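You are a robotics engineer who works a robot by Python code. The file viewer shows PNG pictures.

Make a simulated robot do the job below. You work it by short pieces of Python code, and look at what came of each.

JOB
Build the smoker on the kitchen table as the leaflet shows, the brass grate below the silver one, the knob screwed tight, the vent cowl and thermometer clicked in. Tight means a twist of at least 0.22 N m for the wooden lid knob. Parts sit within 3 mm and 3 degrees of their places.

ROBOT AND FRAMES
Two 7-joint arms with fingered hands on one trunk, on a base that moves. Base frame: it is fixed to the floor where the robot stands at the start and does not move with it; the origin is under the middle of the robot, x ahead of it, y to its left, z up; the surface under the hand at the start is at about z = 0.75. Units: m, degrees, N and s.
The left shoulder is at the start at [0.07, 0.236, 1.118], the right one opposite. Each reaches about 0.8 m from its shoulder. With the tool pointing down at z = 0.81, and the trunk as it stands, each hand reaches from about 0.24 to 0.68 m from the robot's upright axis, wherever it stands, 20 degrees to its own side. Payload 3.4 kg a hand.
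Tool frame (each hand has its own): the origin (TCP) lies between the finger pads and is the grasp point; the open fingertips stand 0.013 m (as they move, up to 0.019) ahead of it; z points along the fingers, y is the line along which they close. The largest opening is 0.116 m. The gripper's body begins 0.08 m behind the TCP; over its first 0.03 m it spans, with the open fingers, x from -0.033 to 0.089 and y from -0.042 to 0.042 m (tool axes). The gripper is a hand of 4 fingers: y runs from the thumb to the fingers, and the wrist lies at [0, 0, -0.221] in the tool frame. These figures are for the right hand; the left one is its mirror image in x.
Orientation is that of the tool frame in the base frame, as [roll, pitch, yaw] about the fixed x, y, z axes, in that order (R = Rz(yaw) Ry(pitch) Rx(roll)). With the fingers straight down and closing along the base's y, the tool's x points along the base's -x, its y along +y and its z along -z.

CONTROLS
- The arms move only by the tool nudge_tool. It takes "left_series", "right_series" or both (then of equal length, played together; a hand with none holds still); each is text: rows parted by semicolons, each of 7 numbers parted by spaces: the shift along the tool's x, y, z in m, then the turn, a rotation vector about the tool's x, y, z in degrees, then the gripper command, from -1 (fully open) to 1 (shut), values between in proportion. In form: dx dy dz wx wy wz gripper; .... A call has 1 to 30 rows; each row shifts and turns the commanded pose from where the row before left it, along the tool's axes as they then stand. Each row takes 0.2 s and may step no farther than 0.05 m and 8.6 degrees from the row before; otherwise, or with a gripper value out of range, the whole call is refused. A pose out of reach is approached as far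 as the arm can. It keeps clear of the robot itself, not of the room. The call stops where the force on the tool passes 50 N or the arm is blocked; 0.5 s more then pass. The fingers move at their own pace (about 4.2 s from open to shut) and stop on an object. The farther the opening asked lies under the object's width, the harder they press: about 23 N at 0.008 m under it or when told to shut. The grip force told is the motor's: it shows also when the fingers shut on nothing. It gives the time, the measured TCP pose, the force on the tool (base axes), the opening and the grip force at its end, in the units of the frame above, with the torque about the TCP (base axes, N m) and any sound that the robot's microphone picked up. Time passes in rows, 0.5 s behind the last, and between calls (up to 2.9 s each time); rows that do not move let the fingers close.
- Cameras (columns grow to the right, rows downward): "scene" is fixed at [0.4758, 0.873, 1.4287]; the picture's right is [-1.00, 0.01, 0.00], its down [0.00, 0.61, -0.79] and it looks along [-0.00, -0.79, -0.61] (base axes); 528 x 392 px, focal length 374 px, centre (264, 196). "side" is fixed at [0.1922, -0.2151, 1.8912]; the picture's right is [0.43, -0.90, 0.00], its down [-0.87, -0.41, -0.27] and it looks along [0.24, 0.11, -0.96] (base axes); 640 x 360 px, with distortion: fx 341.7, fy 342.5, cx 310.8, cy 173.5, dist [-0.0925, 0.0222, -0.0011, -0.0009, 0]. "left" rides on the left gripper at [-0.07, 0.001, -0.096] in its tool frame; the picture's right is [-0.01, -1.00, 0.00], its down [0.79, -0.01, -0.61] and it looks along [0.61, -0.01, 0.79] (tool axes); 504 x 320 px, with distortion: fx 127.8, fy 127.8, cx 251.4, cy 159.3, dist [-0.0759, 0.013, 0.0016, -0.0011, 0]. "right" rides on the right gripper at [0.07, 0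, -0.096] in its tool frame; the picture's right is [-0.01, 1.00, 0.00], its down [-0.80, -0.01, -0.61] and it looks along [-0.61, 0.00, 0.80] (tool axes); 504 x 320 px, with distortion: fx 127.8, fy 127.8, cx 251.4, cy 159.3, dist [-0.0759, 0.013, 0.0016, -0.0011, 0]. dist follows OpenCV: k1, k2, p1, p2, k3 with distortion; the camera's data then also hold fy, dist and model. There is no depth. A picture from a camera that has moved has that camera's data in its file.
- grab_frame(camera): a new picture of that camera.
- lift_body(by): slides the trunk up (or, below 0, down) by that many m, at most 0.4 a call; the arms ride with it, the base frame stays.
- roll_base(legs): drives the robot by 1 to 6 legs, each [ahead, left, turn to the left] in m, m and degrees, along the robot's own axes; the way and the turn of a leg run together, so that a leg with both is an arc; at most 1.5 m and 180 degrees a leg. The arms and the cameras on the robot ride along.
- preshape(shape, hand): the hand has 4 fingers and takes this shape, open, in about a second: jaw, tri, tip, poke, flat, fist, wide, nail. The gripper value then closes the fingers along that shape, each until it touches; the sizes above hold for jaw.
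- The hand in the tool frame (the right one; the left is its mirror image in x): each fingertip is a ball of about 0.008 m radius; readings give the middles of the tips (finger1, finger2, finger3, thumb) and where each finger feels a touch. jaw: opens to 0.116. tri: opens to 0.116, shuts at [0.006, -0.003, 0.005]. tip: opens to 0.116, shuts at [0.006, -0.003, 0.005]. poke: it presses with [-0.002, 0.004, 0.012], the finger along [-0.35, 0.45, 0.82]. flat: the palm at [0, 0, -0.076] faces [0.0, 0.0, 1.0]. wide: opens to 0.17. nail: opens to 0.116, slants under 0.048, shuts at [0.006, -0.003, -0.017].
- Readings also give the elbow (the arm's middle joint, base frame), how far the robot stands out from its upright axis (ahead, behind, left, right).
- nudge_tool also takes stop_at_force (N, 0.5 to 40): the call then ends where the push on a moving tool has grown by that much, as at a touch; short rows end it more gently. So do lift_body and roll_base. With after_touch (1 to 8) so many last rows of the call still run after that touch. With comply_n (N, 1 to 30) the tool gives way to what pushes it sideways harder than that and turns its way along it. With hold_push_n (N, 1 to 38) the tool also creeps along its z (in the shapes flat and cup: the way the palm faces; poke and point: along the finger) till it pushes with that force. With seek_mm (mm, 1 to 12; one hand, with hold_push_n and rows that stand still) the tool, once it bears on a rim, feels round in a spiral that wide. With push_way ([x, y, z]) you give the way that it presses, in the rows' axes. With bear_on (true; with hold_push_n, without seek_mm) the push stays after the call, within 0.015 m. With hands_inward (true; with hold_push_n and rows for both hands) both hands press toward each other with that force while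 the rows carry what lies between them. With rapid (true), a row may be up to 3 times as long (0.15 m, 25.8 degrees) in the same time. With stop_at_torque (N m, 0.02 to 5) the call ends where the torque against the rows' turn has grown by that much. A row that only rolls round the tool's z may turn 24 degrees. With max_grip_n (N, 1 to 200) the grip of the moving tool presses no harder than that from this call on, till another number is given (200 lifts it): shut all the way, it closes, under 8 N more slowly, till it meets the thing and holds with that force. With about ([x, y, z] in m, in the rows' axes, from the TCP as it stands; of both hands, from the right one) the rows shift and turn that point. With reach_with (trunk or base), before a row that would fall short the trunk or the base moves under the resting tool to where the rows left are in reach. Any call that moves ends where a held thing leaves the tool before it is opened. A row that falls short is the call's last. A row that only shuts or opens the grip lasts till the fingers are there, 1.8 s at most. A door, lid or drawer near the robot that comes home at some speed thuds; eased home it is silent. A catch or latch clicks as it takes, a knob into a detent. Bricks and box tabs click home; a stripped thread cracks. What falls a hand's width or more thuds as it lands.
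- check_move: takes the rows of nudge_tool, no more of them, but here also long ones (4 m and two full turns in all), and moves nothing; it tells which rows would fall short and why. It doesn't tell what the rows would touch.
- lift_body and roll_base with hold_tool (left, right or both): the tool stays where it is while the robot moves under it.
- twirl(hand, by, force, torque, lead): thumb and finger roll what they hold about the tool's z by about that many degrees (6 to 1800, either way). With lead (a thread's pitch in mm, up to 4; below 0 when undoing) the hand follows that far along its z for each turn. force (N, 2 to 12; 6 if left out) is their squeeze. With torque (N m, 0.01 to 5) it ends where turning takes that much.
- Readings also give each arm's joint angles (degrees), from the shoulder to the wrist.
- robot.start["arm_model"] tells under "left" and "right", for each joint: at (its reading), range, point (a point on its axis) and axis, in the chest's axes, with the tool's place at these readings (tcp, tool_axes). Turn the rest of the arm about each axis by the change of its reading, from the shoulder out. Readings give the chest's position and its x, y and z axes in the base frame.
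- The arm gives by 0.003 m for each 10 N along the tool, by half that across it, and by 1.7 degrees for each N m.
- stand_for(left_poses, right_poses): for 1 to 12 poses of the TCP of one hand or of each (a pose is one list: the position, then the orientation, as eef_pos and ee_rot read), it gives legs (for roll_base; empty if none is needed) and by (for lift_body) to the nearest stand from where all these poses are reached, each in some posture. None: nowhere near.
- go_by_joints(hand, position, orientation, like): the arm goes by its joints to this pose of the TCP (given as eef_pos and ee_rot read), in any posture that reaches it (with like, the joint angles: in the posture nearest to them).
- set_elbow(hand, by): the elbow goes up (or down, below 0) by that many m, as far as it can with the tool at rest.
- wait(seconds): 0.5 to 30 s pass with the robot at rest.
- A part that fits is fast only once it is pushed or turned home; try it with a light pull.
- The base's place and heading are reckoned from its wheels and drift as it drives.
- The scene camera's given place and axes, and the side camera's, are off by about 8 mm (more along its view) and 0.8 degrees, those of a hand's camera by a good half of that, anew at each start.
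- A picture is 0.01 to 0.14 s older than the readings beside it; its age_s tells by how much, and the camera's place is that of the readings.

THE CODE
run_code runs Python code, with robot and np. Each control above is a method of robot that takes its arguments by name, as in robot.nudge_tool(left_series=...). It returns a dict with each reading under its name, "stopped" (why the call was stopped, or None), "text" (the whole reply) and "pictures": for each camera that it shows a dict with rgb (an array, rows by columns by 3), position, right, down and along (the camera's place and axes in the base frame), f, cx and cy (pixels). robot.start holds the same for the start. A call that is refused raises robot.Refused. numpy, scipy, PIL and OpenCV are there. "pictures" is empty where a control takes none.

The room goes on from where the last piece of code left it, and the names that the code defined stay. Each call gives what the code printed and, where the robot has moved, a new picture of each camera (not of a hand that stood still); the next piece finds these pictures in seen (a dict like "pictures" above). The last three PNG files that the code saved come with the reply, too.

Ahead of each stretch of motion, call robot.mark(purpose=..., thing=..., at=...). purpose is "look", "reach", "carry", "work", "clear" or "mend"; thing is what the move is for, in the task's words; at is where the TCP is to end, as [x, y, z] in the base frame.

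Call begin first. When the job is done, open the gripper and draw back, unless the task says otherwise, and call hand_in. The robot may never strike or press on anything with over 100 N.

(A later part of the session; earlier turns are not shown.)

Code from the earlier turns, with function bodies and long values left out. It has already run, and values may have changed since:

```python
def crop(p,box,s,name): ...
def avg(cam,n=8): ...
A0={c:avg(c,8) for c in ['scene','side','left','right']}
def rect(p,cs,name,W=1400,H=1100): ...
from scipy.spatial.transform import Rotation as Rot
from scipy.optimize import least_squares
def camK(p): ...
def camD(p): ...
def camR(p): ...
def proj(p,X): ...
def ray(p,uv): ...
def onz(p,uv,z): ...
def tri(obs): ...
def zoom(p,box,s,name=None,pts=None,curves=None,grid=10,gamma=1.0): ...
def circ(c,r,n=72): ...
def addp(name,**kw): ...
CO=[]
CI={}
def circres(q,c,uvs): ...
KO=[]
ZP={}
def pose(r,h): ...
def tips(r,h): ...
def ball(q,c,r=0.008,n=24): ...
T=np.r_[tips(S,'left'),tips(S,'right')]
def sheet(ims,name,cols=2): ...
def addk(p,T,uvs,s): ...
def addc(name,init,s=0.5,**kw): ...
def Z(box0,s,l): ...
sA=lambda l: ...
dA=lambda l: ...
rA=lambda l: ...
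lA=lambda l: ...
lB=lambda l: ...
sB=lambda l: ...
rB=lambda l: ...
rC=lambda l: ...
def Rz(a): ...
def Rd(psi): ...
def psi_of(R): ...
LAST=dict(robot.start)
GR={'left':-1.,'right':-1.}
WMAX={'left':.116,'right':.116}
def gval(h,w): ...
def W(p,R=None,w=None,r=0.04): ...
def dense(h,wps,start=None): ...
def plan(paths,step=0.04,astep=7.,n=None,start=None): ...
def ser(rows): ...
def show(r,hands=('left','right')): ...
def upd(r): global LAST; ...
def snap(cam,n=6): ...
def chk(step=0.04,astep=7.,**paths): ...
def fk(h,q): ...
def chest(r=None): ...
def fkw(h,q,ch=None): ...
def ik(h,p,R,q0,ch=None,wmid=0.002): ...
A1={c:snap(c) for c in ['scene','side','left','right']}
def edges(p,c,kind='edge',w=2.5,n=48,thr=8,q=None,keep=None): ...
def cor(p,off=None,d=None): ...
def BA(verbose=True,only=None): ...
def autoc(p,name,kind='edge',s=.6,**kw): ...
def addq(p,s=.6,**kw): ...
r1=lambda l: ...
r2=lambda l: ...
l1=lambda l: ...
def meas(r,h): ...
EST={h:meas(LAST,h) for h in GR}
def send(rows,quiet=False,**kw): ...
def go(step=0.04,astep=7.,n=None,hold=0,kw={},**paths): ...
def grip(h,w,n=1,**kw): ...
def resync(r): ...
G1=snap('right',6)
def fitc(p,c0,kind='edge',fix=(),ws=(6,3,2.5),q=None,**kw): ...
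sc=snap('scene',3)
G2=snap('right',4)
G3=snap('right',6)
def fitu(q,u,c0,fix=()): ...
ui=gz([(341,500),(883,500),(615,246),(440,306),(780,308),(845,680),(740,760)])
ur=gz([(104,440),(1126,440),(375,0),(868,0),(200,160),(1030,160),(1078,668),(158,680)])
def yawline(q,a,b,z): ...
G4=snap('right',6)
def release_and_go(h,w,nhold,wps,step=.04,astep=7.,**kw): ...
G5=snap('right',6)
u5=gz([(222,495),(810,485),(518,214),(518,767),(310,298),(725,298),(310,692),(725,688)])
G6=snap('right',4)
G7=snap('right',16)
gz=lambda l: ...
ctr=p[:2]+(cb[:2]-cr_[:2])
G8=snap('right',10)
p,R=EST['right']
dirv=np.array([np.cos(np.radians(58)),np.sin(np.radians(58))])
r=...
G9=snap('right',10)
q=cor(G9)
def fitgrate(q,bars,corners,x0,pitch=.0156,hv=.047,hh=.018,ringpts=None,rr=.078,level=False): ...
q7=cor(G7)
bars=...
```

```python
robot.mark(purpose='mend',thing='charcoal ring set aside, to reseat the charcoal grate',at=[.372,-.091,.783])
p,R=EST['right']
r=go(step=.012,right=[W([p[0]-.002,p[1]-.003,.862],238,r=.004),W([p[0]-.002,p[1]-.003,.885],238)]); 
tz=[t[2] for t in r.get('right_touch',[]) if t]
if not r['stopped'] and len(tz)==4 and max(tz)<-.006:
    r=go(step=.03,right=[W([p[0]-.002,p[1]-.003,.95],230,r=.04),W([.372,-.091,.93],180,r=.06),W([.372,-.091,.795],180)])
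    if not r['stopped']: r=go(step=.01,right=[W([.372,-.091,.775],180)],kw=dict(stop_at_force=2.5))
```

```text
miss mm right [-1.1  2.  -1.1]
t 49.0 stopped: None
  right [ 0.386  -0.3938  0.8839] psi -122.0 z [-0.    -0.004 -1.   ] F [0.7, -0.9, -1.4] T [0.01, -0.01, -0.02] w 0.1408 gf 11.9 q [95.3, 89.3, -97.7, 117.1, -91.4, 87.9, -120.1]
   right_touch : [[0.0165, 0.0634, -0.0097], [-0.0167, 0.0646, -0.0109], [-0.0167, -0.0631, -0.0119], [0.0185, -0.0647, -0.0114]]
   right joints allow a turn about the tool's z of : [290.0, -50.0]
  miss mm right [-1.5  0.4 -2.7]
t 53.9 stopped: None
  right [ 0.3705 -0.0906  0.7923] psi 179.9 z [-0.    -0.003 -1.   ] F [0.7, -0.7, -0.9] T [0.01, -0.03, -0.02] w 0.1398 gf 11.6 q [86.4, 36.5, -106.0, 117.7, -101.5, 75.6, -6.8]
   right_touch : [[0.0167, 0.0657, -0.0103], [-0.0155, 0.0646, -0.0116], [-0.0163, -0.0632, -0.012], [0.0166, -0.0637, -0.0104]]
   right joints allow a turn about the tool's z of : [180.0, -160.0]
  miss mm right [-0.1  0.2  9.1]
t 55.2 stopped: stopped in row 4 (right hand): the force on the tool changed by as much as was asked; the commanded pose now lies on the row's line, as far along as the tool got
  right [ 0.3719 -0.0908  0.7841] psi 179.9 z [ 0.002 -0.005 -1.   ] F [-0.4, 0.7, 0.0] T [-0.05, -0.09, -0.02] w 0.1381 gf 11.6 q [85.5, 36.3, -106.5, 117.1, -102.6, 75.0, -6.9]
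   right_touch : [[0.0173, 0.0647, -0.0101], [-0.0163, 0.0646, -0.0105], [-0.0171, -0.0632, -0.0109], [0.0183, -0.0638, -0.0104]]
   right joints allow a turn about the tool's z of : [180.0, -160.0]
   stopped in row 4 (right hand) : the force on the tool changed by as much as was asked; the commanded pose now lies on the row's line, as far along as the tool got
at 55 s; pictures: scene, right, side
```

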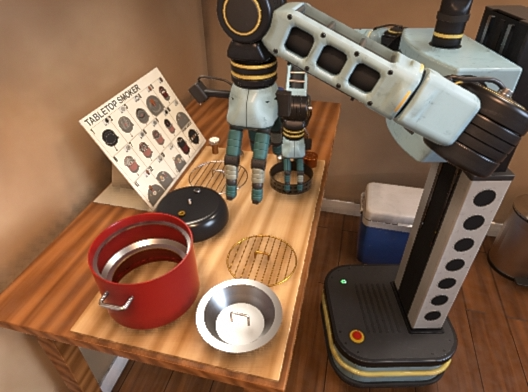

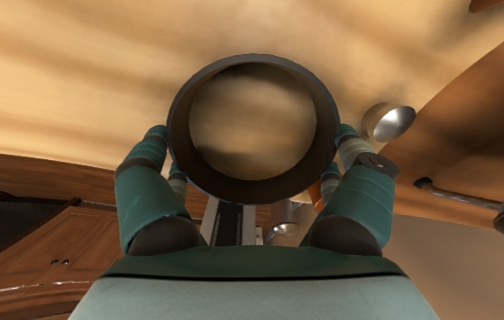

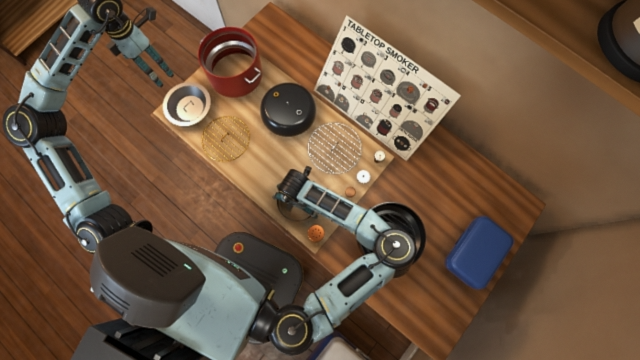

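```python
G10=snap('right',8)
ZP.update(bnr=(.7575,.001),bfr=(.7575,.001),bnl=(.7575,.001),leafbr=(.7555,.002),leafbl=(.7555,.002),blk=(.760,.001),silver=(.760,.001),brass=(.760,.001),ringtop=(.794,.0007))
KO[:]=[k for k in KO if k[0]['cam']!='scene']
addk(A0['scene'],T[:4],[(250.2,83.1),(267.6,83.1)],0.6)
addk(sc,tips(G1['rd'],'right'),[(266.1,222.3),(280.3,223.7)],0.6)
CO.append((G5,'ringtop',np.array(u5),.5))
CO.append((G3,'bowl',np.array(ur),.5)); CO.append((G3,'bowlledgein',np.array(ui),.6))
CO.append((G7,'bowl',np.array(gz([(77,500),(1145,490),(410,0),(808,0),(170,200),(1050,192),(100,622),(1127,615)])),.5))
pp,RR=meas(LAST,'right'); c0=np.r_[pp+RR@[.0005,.0006,-.0105],.067]
c,u,e=fitc(G10,c0,ws=(5,2.5,2),keep=lambda u,a:u[1]<122 or (u[1]>190 and 200<u[0]<300)); print(c0,c,e,len(u))
BA(only=['bowl','ringtop','blk','cup','barrel','pan','lidbot','brass','silver','bowlledgein'])
c=fitu(cor(G10),u,np.r_[c0[:3],CI['ringtop'][3]],fix=(3,)); print(RR.T@(c[:3]-pp))
zoom(cor(G10),(140,40,370,215),5,'a.png',gamma=.6,grid=0,curves=[circ(c[:3],c[3])])
```

```text
[ 0.3724 -0.0913  0.7946  0.067 ] [-0.0014 -0.1132  0.3131  0.4416] 0.3687448940885456 13
o scene [ 3.2 -1.8  9.3] [0.39 0.54 0.52]
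o side [ 1.5 -1.4 17. ] [ 0.07  0.41 -0.19]
o left [-1.9  2.7 -3.9] [-0.09  0.04 -0.04]
o right [-1.6  0.9  8.5] [-0.8   0.36 -0.17]
cup [ 0.3052 -0.1899  0.7903] [0.9 1.  1.4]
bowl [ 0.3859 -0.3979  0.8738  0.0983] [0.6 0.5 0.8 0.5]
ringtop [ 0.3721 -0.0912  0.7939  0.0666] [0.6 0.7 0.6 0.5]
silver [ 0.601  -0.1243  0.7601  0.0923] [0.8 0.9 0.8 0.8]
pan [0.5151 0.4117 0.7964 0.0852] [0.8 0.8 0.7 0.5]
barrel [0.707  0.3251 0.9002 0.1   ] [0.9 1.  0.9 0.6]
lidbot [0.6593 0.0862 0.7707 0.1011] [1.2 0.9 1.8 1. ]
bowlledgein [ 0.3864 -0.397   0.8256  0.0709] [0.7 0.6 1.6 0.6]
blk [0.4233 0.0633 0.7597 0.0774] [0.5 0.6 0.5 0.4]
brass [0.469  0.2351 0.7596 0.0833] [0.7 0.7 0.5 0.4]
d right [-0.5 -0.8 -0.1] [-0.04  0.04  0.02]
d left [-0.4  0.4 -0.2] [-0.03 -0.02 -0.03]
d right [ 0.2  0.2 -0.9] [ 0.03  0.01 -0.03]
d left [ 0.3 -0.3  0.2] [0.02 0.03 0.03]
d right [0.2 0.4 0.4] [-0.03  0.01  0.  ]
d right [ 0.  -0.1  0.3] [ 0.   -0.   -0.01]
d right [-0.1  0.2  0.2] [-0.01 -0.01 -0.01]
rms 0.70568921088815
  fit [ 0.3665 -0.0925  0.7883  0.0666] rms px 0.65
[-0.0054  0.0017 -0.0042]
at 55 s; pictures: a.png
```

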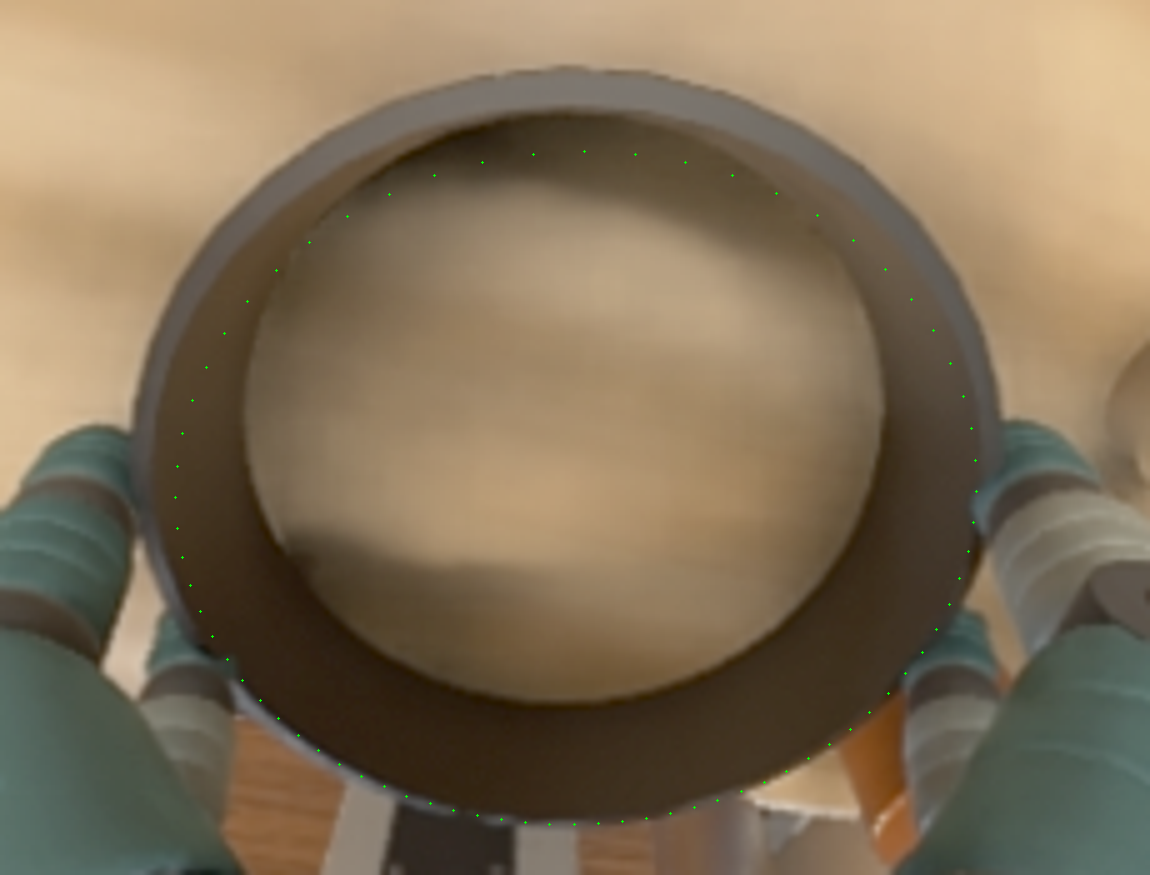

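```python
def nominal(pics,h):
    a=[]
    for p in pics:
        t,R=pose(p['rd'],h); a.append([R.T@(p['position']-t),R.T@p['right'],R.T@p['down'],R.T@p['along']])
    a=np.array(a); print(a.mean(0),a.std(0)[0]); return a.mean(0)
NOM={'right':nominal([A0['right'],A1['right'],G1,G2,G3,G4,G5,G6,G7,G8,G9,G10],'right'),'left':nominal([A0['left'],A1['left'],snap('left',1)],'left')}
def tcam(p):
    q=dict(p); q.pop('d',None); q['position'],q['right'],q['down'],q['along']=NOM[p['cam']]; return q
z10=lambda l:Z((140,40),5,l)
u10=z10([(133,440),(1002,440),(570,67),(568,826),(240,200),(900,200),(232,690),(890,695),(350,120),(790,120)])
fitu(cor(tcam(G10)),u10,[0,0,-.01,.0666],fix=(3,))
fitu(cor(tcam(G10)),u10,[0,0,-.0105,.0666],fix=(2,))
fitu(cor(tcam(G7)),gz([(145,670),(1085,660),(612,270),(615,1062),(270,400),(960,400),(265,920),(930,950)]),[0,0,-.0188,.0666],fix=(2,))
fitu(cor(tcam(G10)),z10([(245,410),(884,410),(565,704),(350,630),(780,630)]),[0,0,.0255,.063],fix=(2,))
print(LAST['pictures'].keys())
```

```text
[[ 0.0697  0.0008 -0.0965]
 [-0.009   1.     -0.0007]
 [-0.7948 -0.0076 -0.6068]
 [-0.6067 -0.0049  0.7949]] [0.0011 0.001  0.001 ]
[[-0.0697 -0.0001 -0.0954]
 [-0.0099 -1.      0.0013]
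 [ 0.7944 -0.0086 -0.6074]
 [ 0.6074 -0.0049  0.7944]] [0.0006 0.0003 0.0007]
  fit [ 0.0017  0.0007 -0.0087  0.0666] rms px 0.23
  fit [ 0.0031  0.0007 -0.0105  0.0652] rms px 0.23
  fit [ 0.0027  0.0002 -0.0188  0.0649] rms px 0.63
  fit [0.0006 0.0007 0.0255 0.0637] rms px 0.20
dict_keys([])
at 55 s; pictures: none, as the robot has not moved
```

```python
TC={h:tcam(A0[h]) for h in('left','right')}
KO[:]=[k for k in KO if k[0]['cam'] not in('left','right')]
addk(TC['left'],np.array(robot.start['left_fingertips']),[(180.5,133.5),(191.8,165),(326.3,135.5),(314.3,166.5)],1.5)
addk(TC['right'],np.array(robot.start['right_fingertips']),[(172.5,130.5),(186,164.5),(331.3,130),(318.3,164)],1.5)
# held ring: known circle in the tool frame
Cc=circ([.0003,.0006,-.0097],.0668,720); U=proj(cor(TC['right']),Cc)
for uv in u10[:4]:
    KO.append((TC['right'],Cc[np.linalg.norm(U-uv,axis=1).argmin()],np.array(uv),1.0))
BA(only=['bowl','cup'])
fitu(cor(TC['right']),u10,[0,0,-.01,.0666],fix=(3,))
def meas(r,h):
    p,R=pose(r,h); pic=robot.grab_frame(camera=h)['pictures'][h]
    return (p+np.array(pic['position'])-R@NOM[h][0])/2,R
p,R=EST['right']; RINGP=p.copy()
r=grip('right',.154,1)
robot.mark(purpose='mend',thing='charcoal grate, by its handles',at=[.381,-.404,.848])
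r=go(right=[W([p[0],p[1],.90],180,r=.07),W([.381,-.33,.925],172,r=.05),W([.381,-.404,.915],169,.14,r=.02),W([.381,-.404,.89],169)])
r=upd(robot.preshape(shape='jaw',hand='right')); WMAX['right']=.116; GR['right']=-1
G11=snap('right',10); zoom(cor(G11),(160,20,350,185),7,'a.png',gamma=.45,grid=0)
```

```text
o scene [ 2.4 -2.   9.9] [0.4  0.58 0.55]
o side [ 0.9 -1.7 17. ] [ 0.05  0.45 -0.14]
o left [-2.   2.5 -3.8] [-0.04  0.02  0.03]
o right [-1.3  2.1  8.6] [-0.55  0.28 -0.15]
cup [ 0.3051 -0.1898  0.7906] [0.9 0.9 1.4]
bowl [ 0.3858 -0.3981  0.8742  0.0981] [0.5 0.5 0.8 0.5]
d right [-0.3  0.  -0.2] [-0.04  0.01  0.  ]
d left [ 0.   1.1 -0.4] [-0.04 -0.03 -0.05]
d right [ 0.3  0.2 -0.6] [ 0.03  0.03 -0.01]
d left [ 0.3 -0.3  0.1] [0.02 0.06 0.06]
d left [-0.4 -0.4  0.2] [ 0.02 -0.02 -0.  ]
d right [-0.2 -0.1  0.1] [-0.01 -0.01 -0.  ]
d right [0.1 0.2 0.3] [-0.02  0.   -0.  ]
d right [ 0.1 -0.2  0.3] [ 0.01  0.   -0.  ]
d right [-0.  -0.   0.2] [-0.   -0.01 -0.  ]
rms 0.6960150758450966
  fit [ 0.0011  0.0007 -0.0089  0.0666] rms px 0.19
  miss mm right [-0.1 -0.  -0.1]
t 56.4 stopped: None
  right [ 0.3717 -0.0909  0.7843] psi 179.9 z [-0.    -0.005 -1.   ] F [0.1, -0.4, 0.7] T [0.04, -0.01, -0.02] w 0.1537 gf 0.1 q [85.5, 36.4, -106.5, 117.1, -102.4, 74.9, -7.0]
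   left_mean force : [0.08, 0.2, -0.32]
   right_mean force : [0.1, -0.04, -0.25]
   right joints allow a turn about the tool's z of : [180.0, -160.0]
  miss mm right [ 1.8 -0.6  0.5]
t 59.8 stopped: None
  right [ 0.382  -0.404   0.8909] psi 169.2 z [ 0.  0. -1.] F [0.7, 0.0, 0.3] T [0.02, -0.01, 0.0] w 0.1403 gf 0.1 q [94.6, 90.9, -95.6, 116.5, -90.6, 89.0, -53.6]
   right joints allow a turn about the tool's z of : [220.0, -110.0]
at 61 s; pictures: scene, right, side, a.png
```

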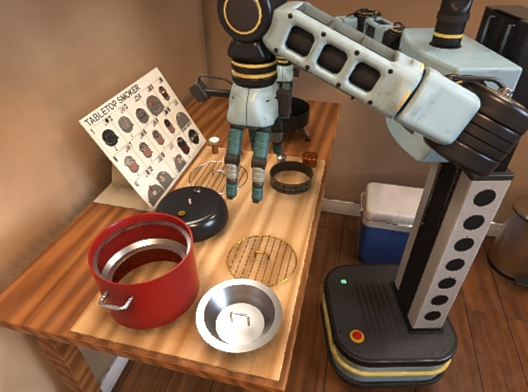

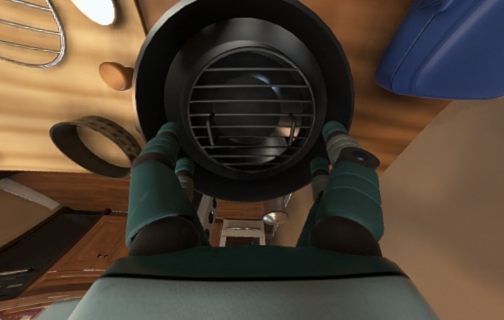

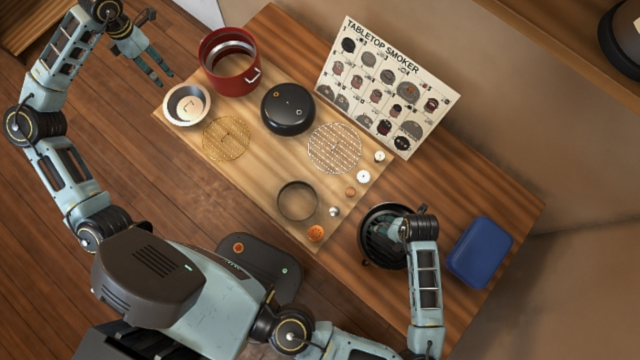

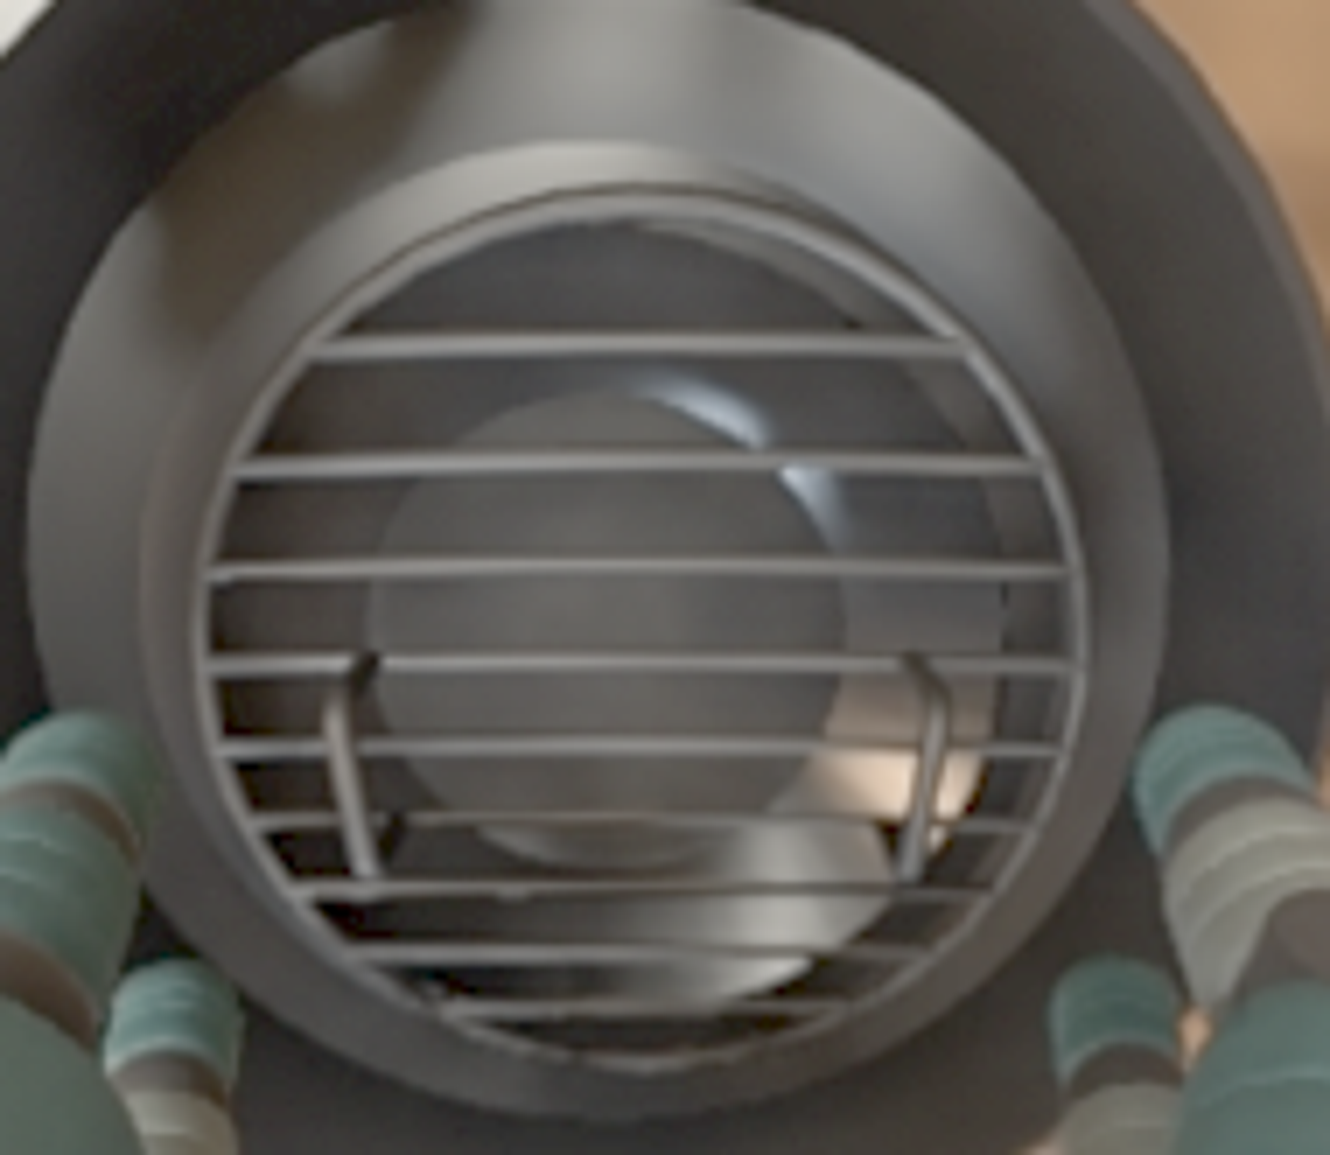

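```python
def ecam(p,est=None):
    t,R=est or EST[p['cam']]; q=dict(p); q.pop('d',None); n=NOM[p['cam']]
    q['position']=t+R@n[0]; q['right'],q['down'],q['along']=R@n[1],R@n[2],R@n[3]; return cor(q)
q=ecam(G11); z=lambda l:Z((160,20),7,l)
bars={4:[(320,354),(955,348)],3:[(240,472),(1035,467)],2:[(215,576),(1065,572)],1:[(215,668),(1065,666)],0:[(225,749),(1055,751)],-1:[(255,822),(1025,826)],-2:[(300,887),(980,893)],-3:[(355,949),(920,955)],-4:[(450,1008),(835,1009)]}
g=fitgrate(q,{k:z(v) for k,v in bars.items()},dict(zip([(1,1),(-1,1),(1,-1),(-1,-1)],z([(335,692),(369,880),(936,700),(906,886)]))),[.381,-.403,.829,0,0,-10],ringpts=z([(200,620),(1082,620),(640,202),(640,1063),(312,352),(966,348),(290,887),(992,893)]),rr=.0775,pitch=.0155,hv=.0465)
cs=fitu(q,z([(140,570),(600,140),(285,270),(760,178),(150,690)]),[.386,-.398,.829,.081],fix=(2,))
cc=fitu(q,z([(27,530),(1169,550),(610,1118),(390,0),(800,10),(150,195),(1030,195),(200,945),(1010,940)]),[.386,-.398,.845,.093])
ci=fitu(q,z([(1003,590),(860,325),(940,835),(800,962),(670,232)]),[.386,-.398,.8256,.0709],fix=(2,3))
cb,u,e=fitc(G11,np.r_[CI['bowl'][:3],.0985],fix=(2,),ws=(3,2),q=q,keep=lambda u,a:u[1]<120 or 205<u[0]<295); print(cb,e,len(u))
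Rg=Rot.from_euler('xyz',g[3:6],degrees=True).as_matrix(); t=g[:3]+Rg@[0,0,.017]; print(t,EST['right'][0])
```

```text
grate [  0.3795  -0.4026   0.8291  -1.5761  -0.2384 -10.6697   0.0191] rms 0.38
  fit [ 0.3835 -0.398   0.829   0.0811] rms px 0.46
  fit [-0.0626 -0.2556 -0.3059  0.8289] rms px 0.74
  fit [ 0.3857 -0.3972  0.8256  0.0709] rms px 0.32
[ 0.3842 -0.3972  0.8742  0.0996] 0.14302656930905824 22
[ 0.3795 -0.4021  0.8461] [ 0.3817 -0.4042  0.8902]
at 61 s; pictures: none, as the robot has not moved
```

```python
r=go(step=.015,right=[W([.3793,-.4021,.865],169.3,.108),W([.3793,-.4021,.847],169.3,.108)]); print(r['right_fingertips'])
G12=snap('right',10); zoom(cor(G12),(160,20,350,200),7,'a.png',gamma=.45,grid=0)
```

```text
miss mm right [ 1.2 -0.9 -0.3]
t 62.6 stopped: None
  right [ 0.3807 -0.4028  0.8468] psi 169.2 z [ 0.  0. -1.] F [-0.2, 0.2, -1.1] T [0.0, 0.03, 0.03] w 0.1085 gf 0.1 q [89.6, 90.4, -98.7, 116.4, -94.1, 81.7, -52.9]
   right joints allow a turn about the tool's z of : [220.0, -110.0]
[[0.0198, 0.0627, 0.0046], [-0.0183, 0.0621, 0.0049], [-0.0193, -0.0625, 0.0035], [0.0194, -0.0628, 0.0051]]
at 63 s; pictures: scene, right, side, a.png
```

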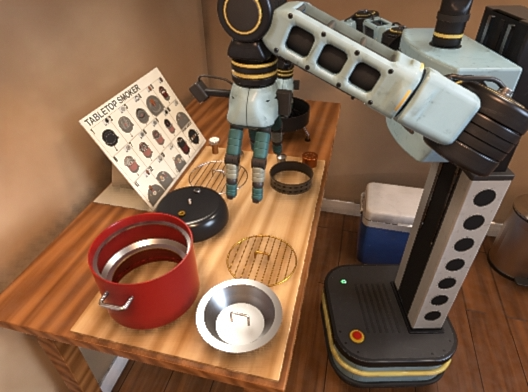

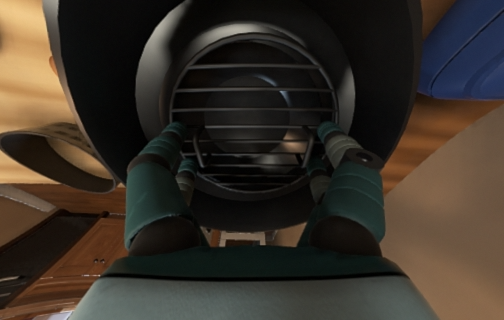

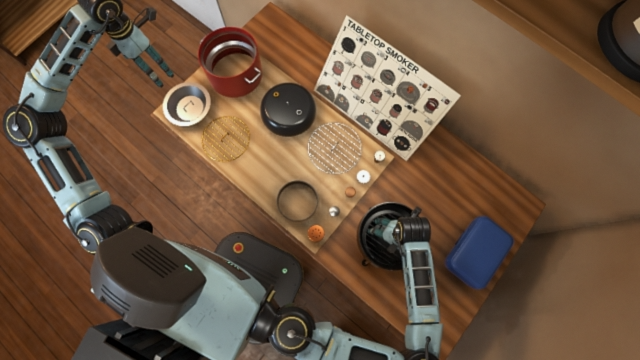

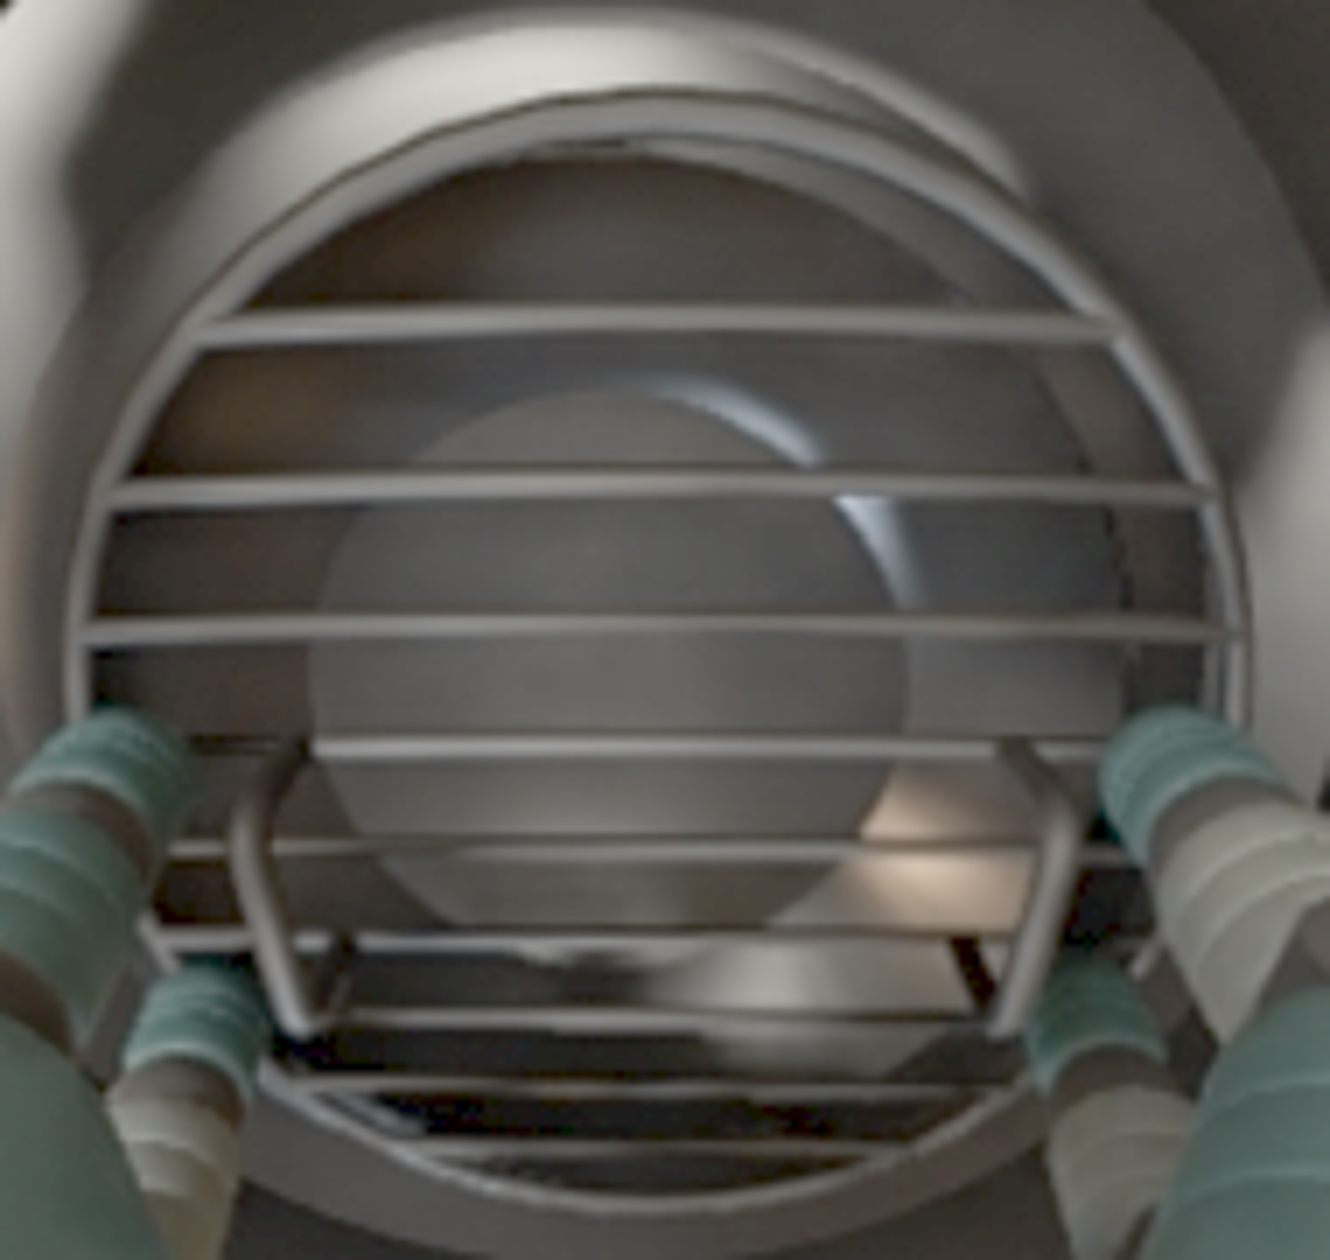

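```python
q=ecam(G12)
bars={4:[(215,333),(1105,334)],3:[(120,497),(1200,494)],2:[(90,633),(1225,633)],1:[(330,746),(990,747)],0:[(180,849),(1140,853)],-1:[(170,939),(940,940)],-2:[(340,1017),(980,1021)],-3:[(300,1086),(1000,1091)],-4:[(430,1146),(890,1149)]}
g=fitgrate(q,{k:z(v) for k,v in bars.items()},dict(zip([(1,1),(-1,1),(1,-1),(-1,-1)],z([(248,825),(303,1022),(1070,825),(1004,1025)]))),[.381,-.403,.829,0,0,-10],ringpts=z([(78,660),(1238,660),(670,114),(655,1206),(200,330),(1120,332),(102,497),(1214,494),(275,1078),(1025,1085)]),rr=.0775,pitch=.0155,hv=.0465)
Rg=Rot.from_euler('xyz',g[3:6],degrees=True).as_matrix(); p,R=EST['right']
for k in(1,-1):
    for s in(1,-1): print(R.T@(g[:3]+Rg@[k*.0155,s*.0465,.013]-p))
```

```text
grate [  0.3803  -0.4038   0.8293  -0.769   -0.1551 -10.7558   0.0195] rms 0.37
[ 0.0162 -0.0454  0.0052]
[0.0162 0.0476 0.0039]
[-0.0148 -0.0454  0.0052]
[-0.0148  0.0476  0.004 ]
at 63 s; pictures: none, as the robot has not moved
```

```python
r=grip('right',.086,2,max_grip_n=12); print(r['right_fingertips'])
if sum(t is not None for t in r.get('right_touch',[]))>=3:
    p,R=EST['right']
    r=go(step=.006,astep=2,right=[W(p+[0,0,.008],None,r=.004),W(p+[.0045,.0058,.010],165)]); print(r['right_fingertips'])
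    G13=snap('right',10); zoom(cor(G13),(130,0,380,220),5,'a.png',gamma=.45,grid=0)
```

```text
miss mm right [ 0.8 -0.7 -0.2]
t 64.4 stopped: None
  right [ 0.3807 -0.403   0.8468] psi 169.2 z [ 0.  0. -1.] F [-1.5, 0.1, 0.5] T [-0.02, 0.04, 0.01] w 0.0906 gf 11.7 q [89.6, 90.3, -98.7, 116.3, -94.1, 81.8, -53.0]
   left_mean force : [0.14, 0.02, -0.11]
   right_mean force : [-0.71, -0.04, 0.12]
   right_touch : [[0.0174, 0.049, 0.0036], [-0.0154, 0.0473, 0.0048], [-0.0149, -0.0467, 0.0053], [0.0167, -0.0481, 0.0041]]
   right joints allow a turn about the tool's z of : [220.0, -120.0]
[[0.0191, 0.054, 0.0045], [-0.0189, 0.0521, 0.0053], [-0.0185, -0.0517, 0.0044], [0.019, -0.0526, 0.0048]]
  miss mm right [-1.1  0.6  0.8]
t 66.0 stopped: None
  right [ 0.384  -0.3971  0.8571] psi 165.2 z [-0.006 -0.002 -1.   ] F [0.2, -0.5, 0.1] T [-0.09, 0.05, 0.0] w 0.0823 gf 8.3 q [90.3, 89.4, -97.3, 116.7, -93.2, 83.9, -47.6]
   right_touch : [None, [-0.016, 0.0466, 0.0075], None, [0.0177, -0.0443, 0.0062]]
   right joints allow a turn about the tool's z of : [220.0, -120.0]
[[0.0186, 0.0391, 0.0057], [-0.019, 0.0504, 0.0045], [-0.0184, -0.0376, 0.0072], [0.0183, -0.0486, 0.0059]]
at 66 s; pictures: scene, right, side, a.png
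```

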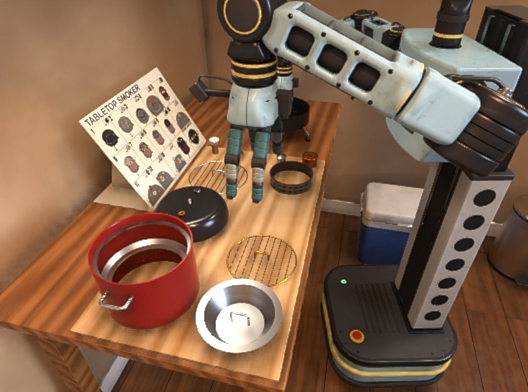

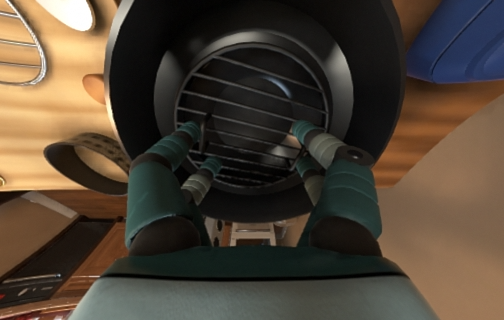

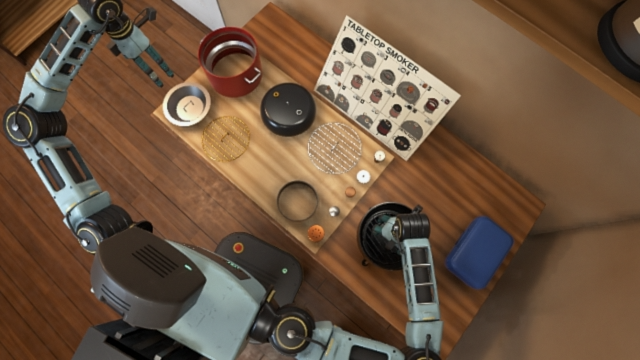

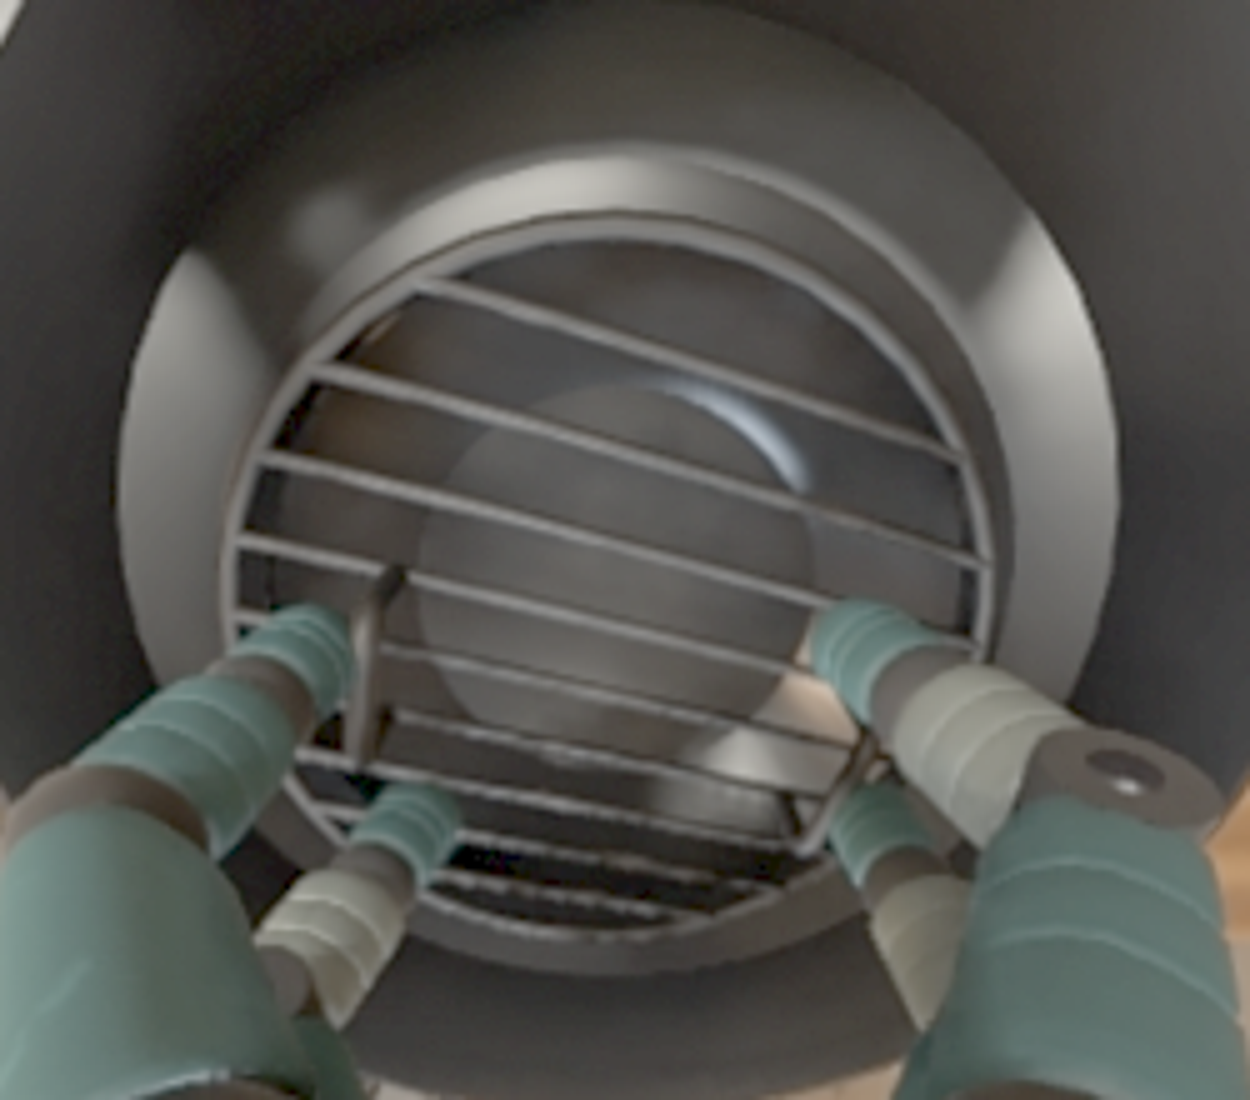

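```python
q=ecam(G13)
bars={4:[(430,286),(950,456)],3:[(320,372),(975,561)],2:[(268,460),(810,598)],1:[(245,541),(800,672)],0:[(385,646),(845,746)],-1:[(400,716),(790,796)],-2:[(305,758),(780,846)],-3:[(310,812),(770,891)],-4:[(440,880),(700,920)]}
g=fitgrate(q,{k:gz(v) for k,v in bars.items()},dict(zip([(1,1),(-1,1),(-1,-1)],gz([(366,605),(358,762),(810,850)]))),[.383,-.398,.83,0,0,-35],ringpts=gz([(230,580),(987,570),(620,225),(590,937),(420,281),(960,459),(310,369),(257,458),(420,897),(300,800)]),rr=.0775,pitch=.0155,hv=.0465)
cs=fitu(q,gz([(1013,530),(620,151),(370,250),(900,255),(980,365),(1012,650)]),[.386,-.398,.829,.081],fix=(2,))
cc=fitu(q,gz([(117,500),(1120,480),(605,977),(190,250),(1030,212),(780,15),(160,680),(1070,700)]),[.386,-.398,.843,.093],fix=(2,))
ci=fitu(q,gz([(274,550),(340,360),(395,318),(965,600),(955,480)]),[.386,-.398,.8256,.0709],fix=(2,))
print(EST['right'][0])
```

```text
grate [  0.3811  -0.3963   0.8286   1.2947   1.0235 -29.9662   0.0187] rms 0.42
  fit [ 0.3882 -0.4009  0.829   0.078 ] rms px 1.06
  fit [ 0.3908 -0.4004  0.843   0.0869] rms px 0.58
  fit [ 0.3875 -0.3995  0.8256  0.0706] rms px 0.65
[ 0.3842 -0.3967  0.8571]
at 66 s; pictures: none, as the robot has not moved
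```

```python
p,R=EST['right']; bc=np.array([.386,-.3995,0]); gc=np.r_[g[:2],0]
t=bc+Rz(15)@(p-gc)+[0,0,-.002]
r=go(step=.002,astep=3,right=[W(t,Rz(15)@R)]); print(r['right_fingertips'])
G14=snap('right',10); zoom(cor(G14),(130,0,380,220),5,'a.png',gamma=.45,grid=0)
```

```text
miss mm right [ 0.7 -0.5  0.7]
t 68.3 stopped: None
  right [ 0.3895 -0.3994  0.8554] psi 179.8 z [-0.003  0.005 -1.   ] F [-0.6, 0.4, 0.7] T [0.04, 0.03, -0.02] w 0.0876 gf 3.3 q [89.2, 88.5, -96.7, 114.7, -92.9, 83.2, -63.4]
   right_touch : [None, [-0.0155, 0.0469, 0.0055], None, [0.0162, -0.0441, 0.0053]]
   right joints allow a turn about the tool's z of : [230.0, -100.0]
[[0.0192, 0.0508, 0.0046], [-0.0192, 0.0525, 0.0039], [-0.019, -0.052, 0.0047], [0.0188, -0.0526, 0.0051]]
at 68 s; pictures: scene, right, side, a.png
```

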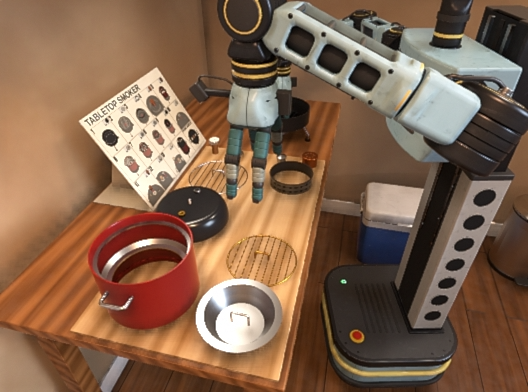

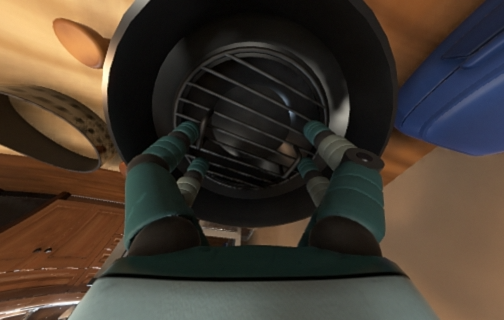

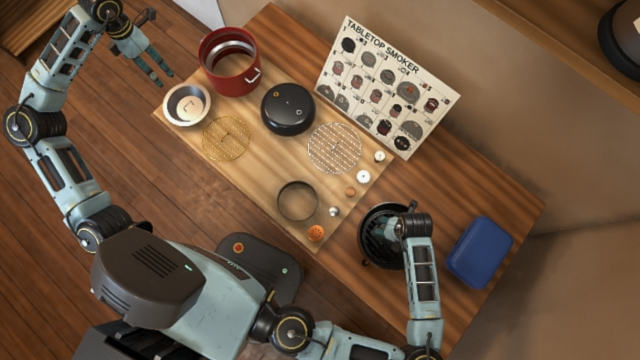

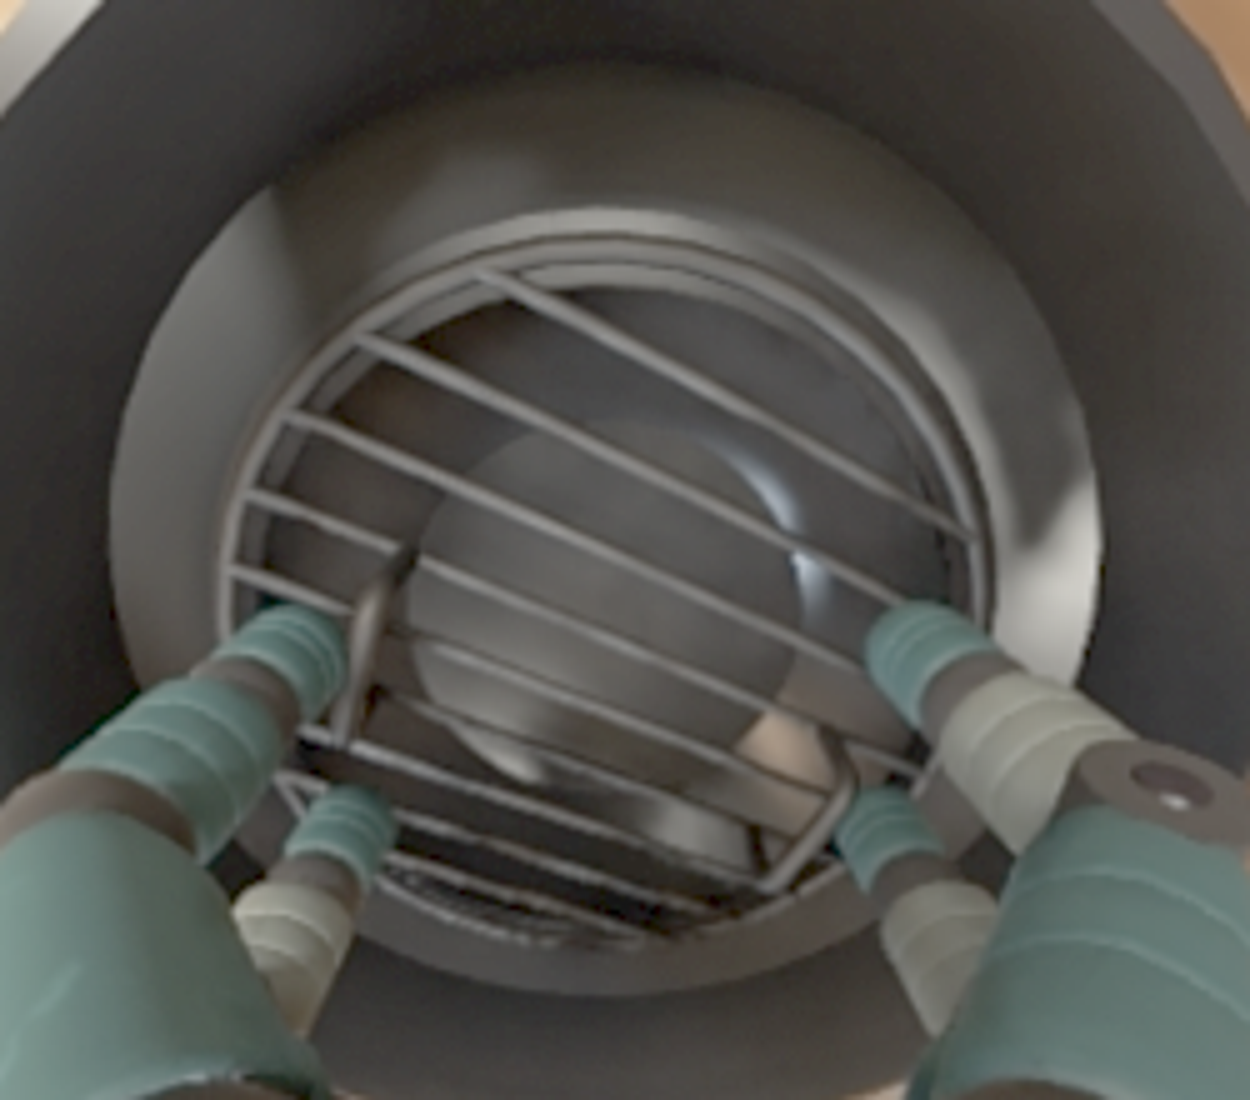

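```python
q=ecam(G14)
bars={4:[(485,274),(965,535)],3:[(365,340),(895,598)],2:[(292,416),(860,667)],1:[(252,494),(760,702)],0:[(238,571),(820,790)],-1:[(385,692),(795,838)],-2:[(305,731),(755,881)],-3:[(285,777),(710,910)]}
g=fitgrate(q,{k:gz(v) for k,v in bars.items()},dict(zip([(1,1),(-1,1),(1,-1),(-1,-1)],gz([(378,590),(340,740),(848,780),(772,886)]))),[.383,-.398,.83,0,0,-25],ringpts=gz([(225,590),(980,580),(615,247),(357,337),(284,413),(244,490),(470,926),(780,903),(280,780)]),rr=.0775,pitch=.0155,hv=.0465)
cc=fitu(q,gz([(109,540),(1105,540),(605,997),(270,187),(1020,290),(620,60),(138,690),(1082,690),(900,130)]),[.386,-.398,.833,.0955],fix=(3,))
p,R=EST['right']; gc=np.r_[g[:2],0]; da=-15-g[5]
r=grip('right',.07,1,max_grip_n=10)
r=go(step=.002,astep=2.5,right=[W(gc+Rz(da)@(p-gc),Rz(da)@R)]); print(r['right_fingertips'])
G14=snap('right',10); zoom(cor(G14),(130,0,380,220),5,'a.png',gamma=.45,grid=0)
```

```text
grate [  0.3836  -0.3976   0.8275   0.2544   0.0623 -24.2624   0.0191] rms 0.44
  fit [ 0.3847 -0.3989  0.8346  0.0955] rms px 1.42
  miss mm right [0.7 1.2 0.6]
t 69.1 stopped: None
  right [ 0.3901 -0.3985  0.8564] psi 179.9 z [-0.003  0.003 -1.   ] F [-0.5, 0.5, 3.7] T [-0.02, 0.02, 0.05] w 0.0703 gf 5.5 q [89.3, 88.4, -96.6, 114.7, -92.9, 83.3, -63.5]
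   left_mean force : [-0.13, 0.08, -0.06]
   right_mean force : [-0.79, -0.05, 2.34]
   right_touch : [None, [-0.016, 0.0462, 0.0059], None, [0.0174, -0.0452, 0.007]]
   right joints allow a turn about the tool's z of : [230.0, -100.0]
  miss mm right [1.1 0.3 1.3]
t 71.2 stopped: None
  right [ 0.3905 -0.3979  0.8563] psi -170.9 z [-0.004  0.001 -1.   ] F [0.3, -0.3, 3.5] T [0.0, 0.0, -0.09] w 0.073 gf 4.8 q [88.8, 88.3, -96.1, 114.9, -92.9, 83.4, -72.3]
   right_touch : [None, [-0.0161, 0.046, 0.0069], None, [0.0174, -0.0457, 0.0069]]
   right joints allow a turn about the tool's z of : [240.0, -100.0]
[[0.0186, 0.0359, 0.0062], [-0.0195, 0.0512, 0.0035], [-0.0196, -0.0357, 0.0064], [0.0188, -0.0492, 0.0039]]
at 71 s; pictures: scene, right, side, a.png
```

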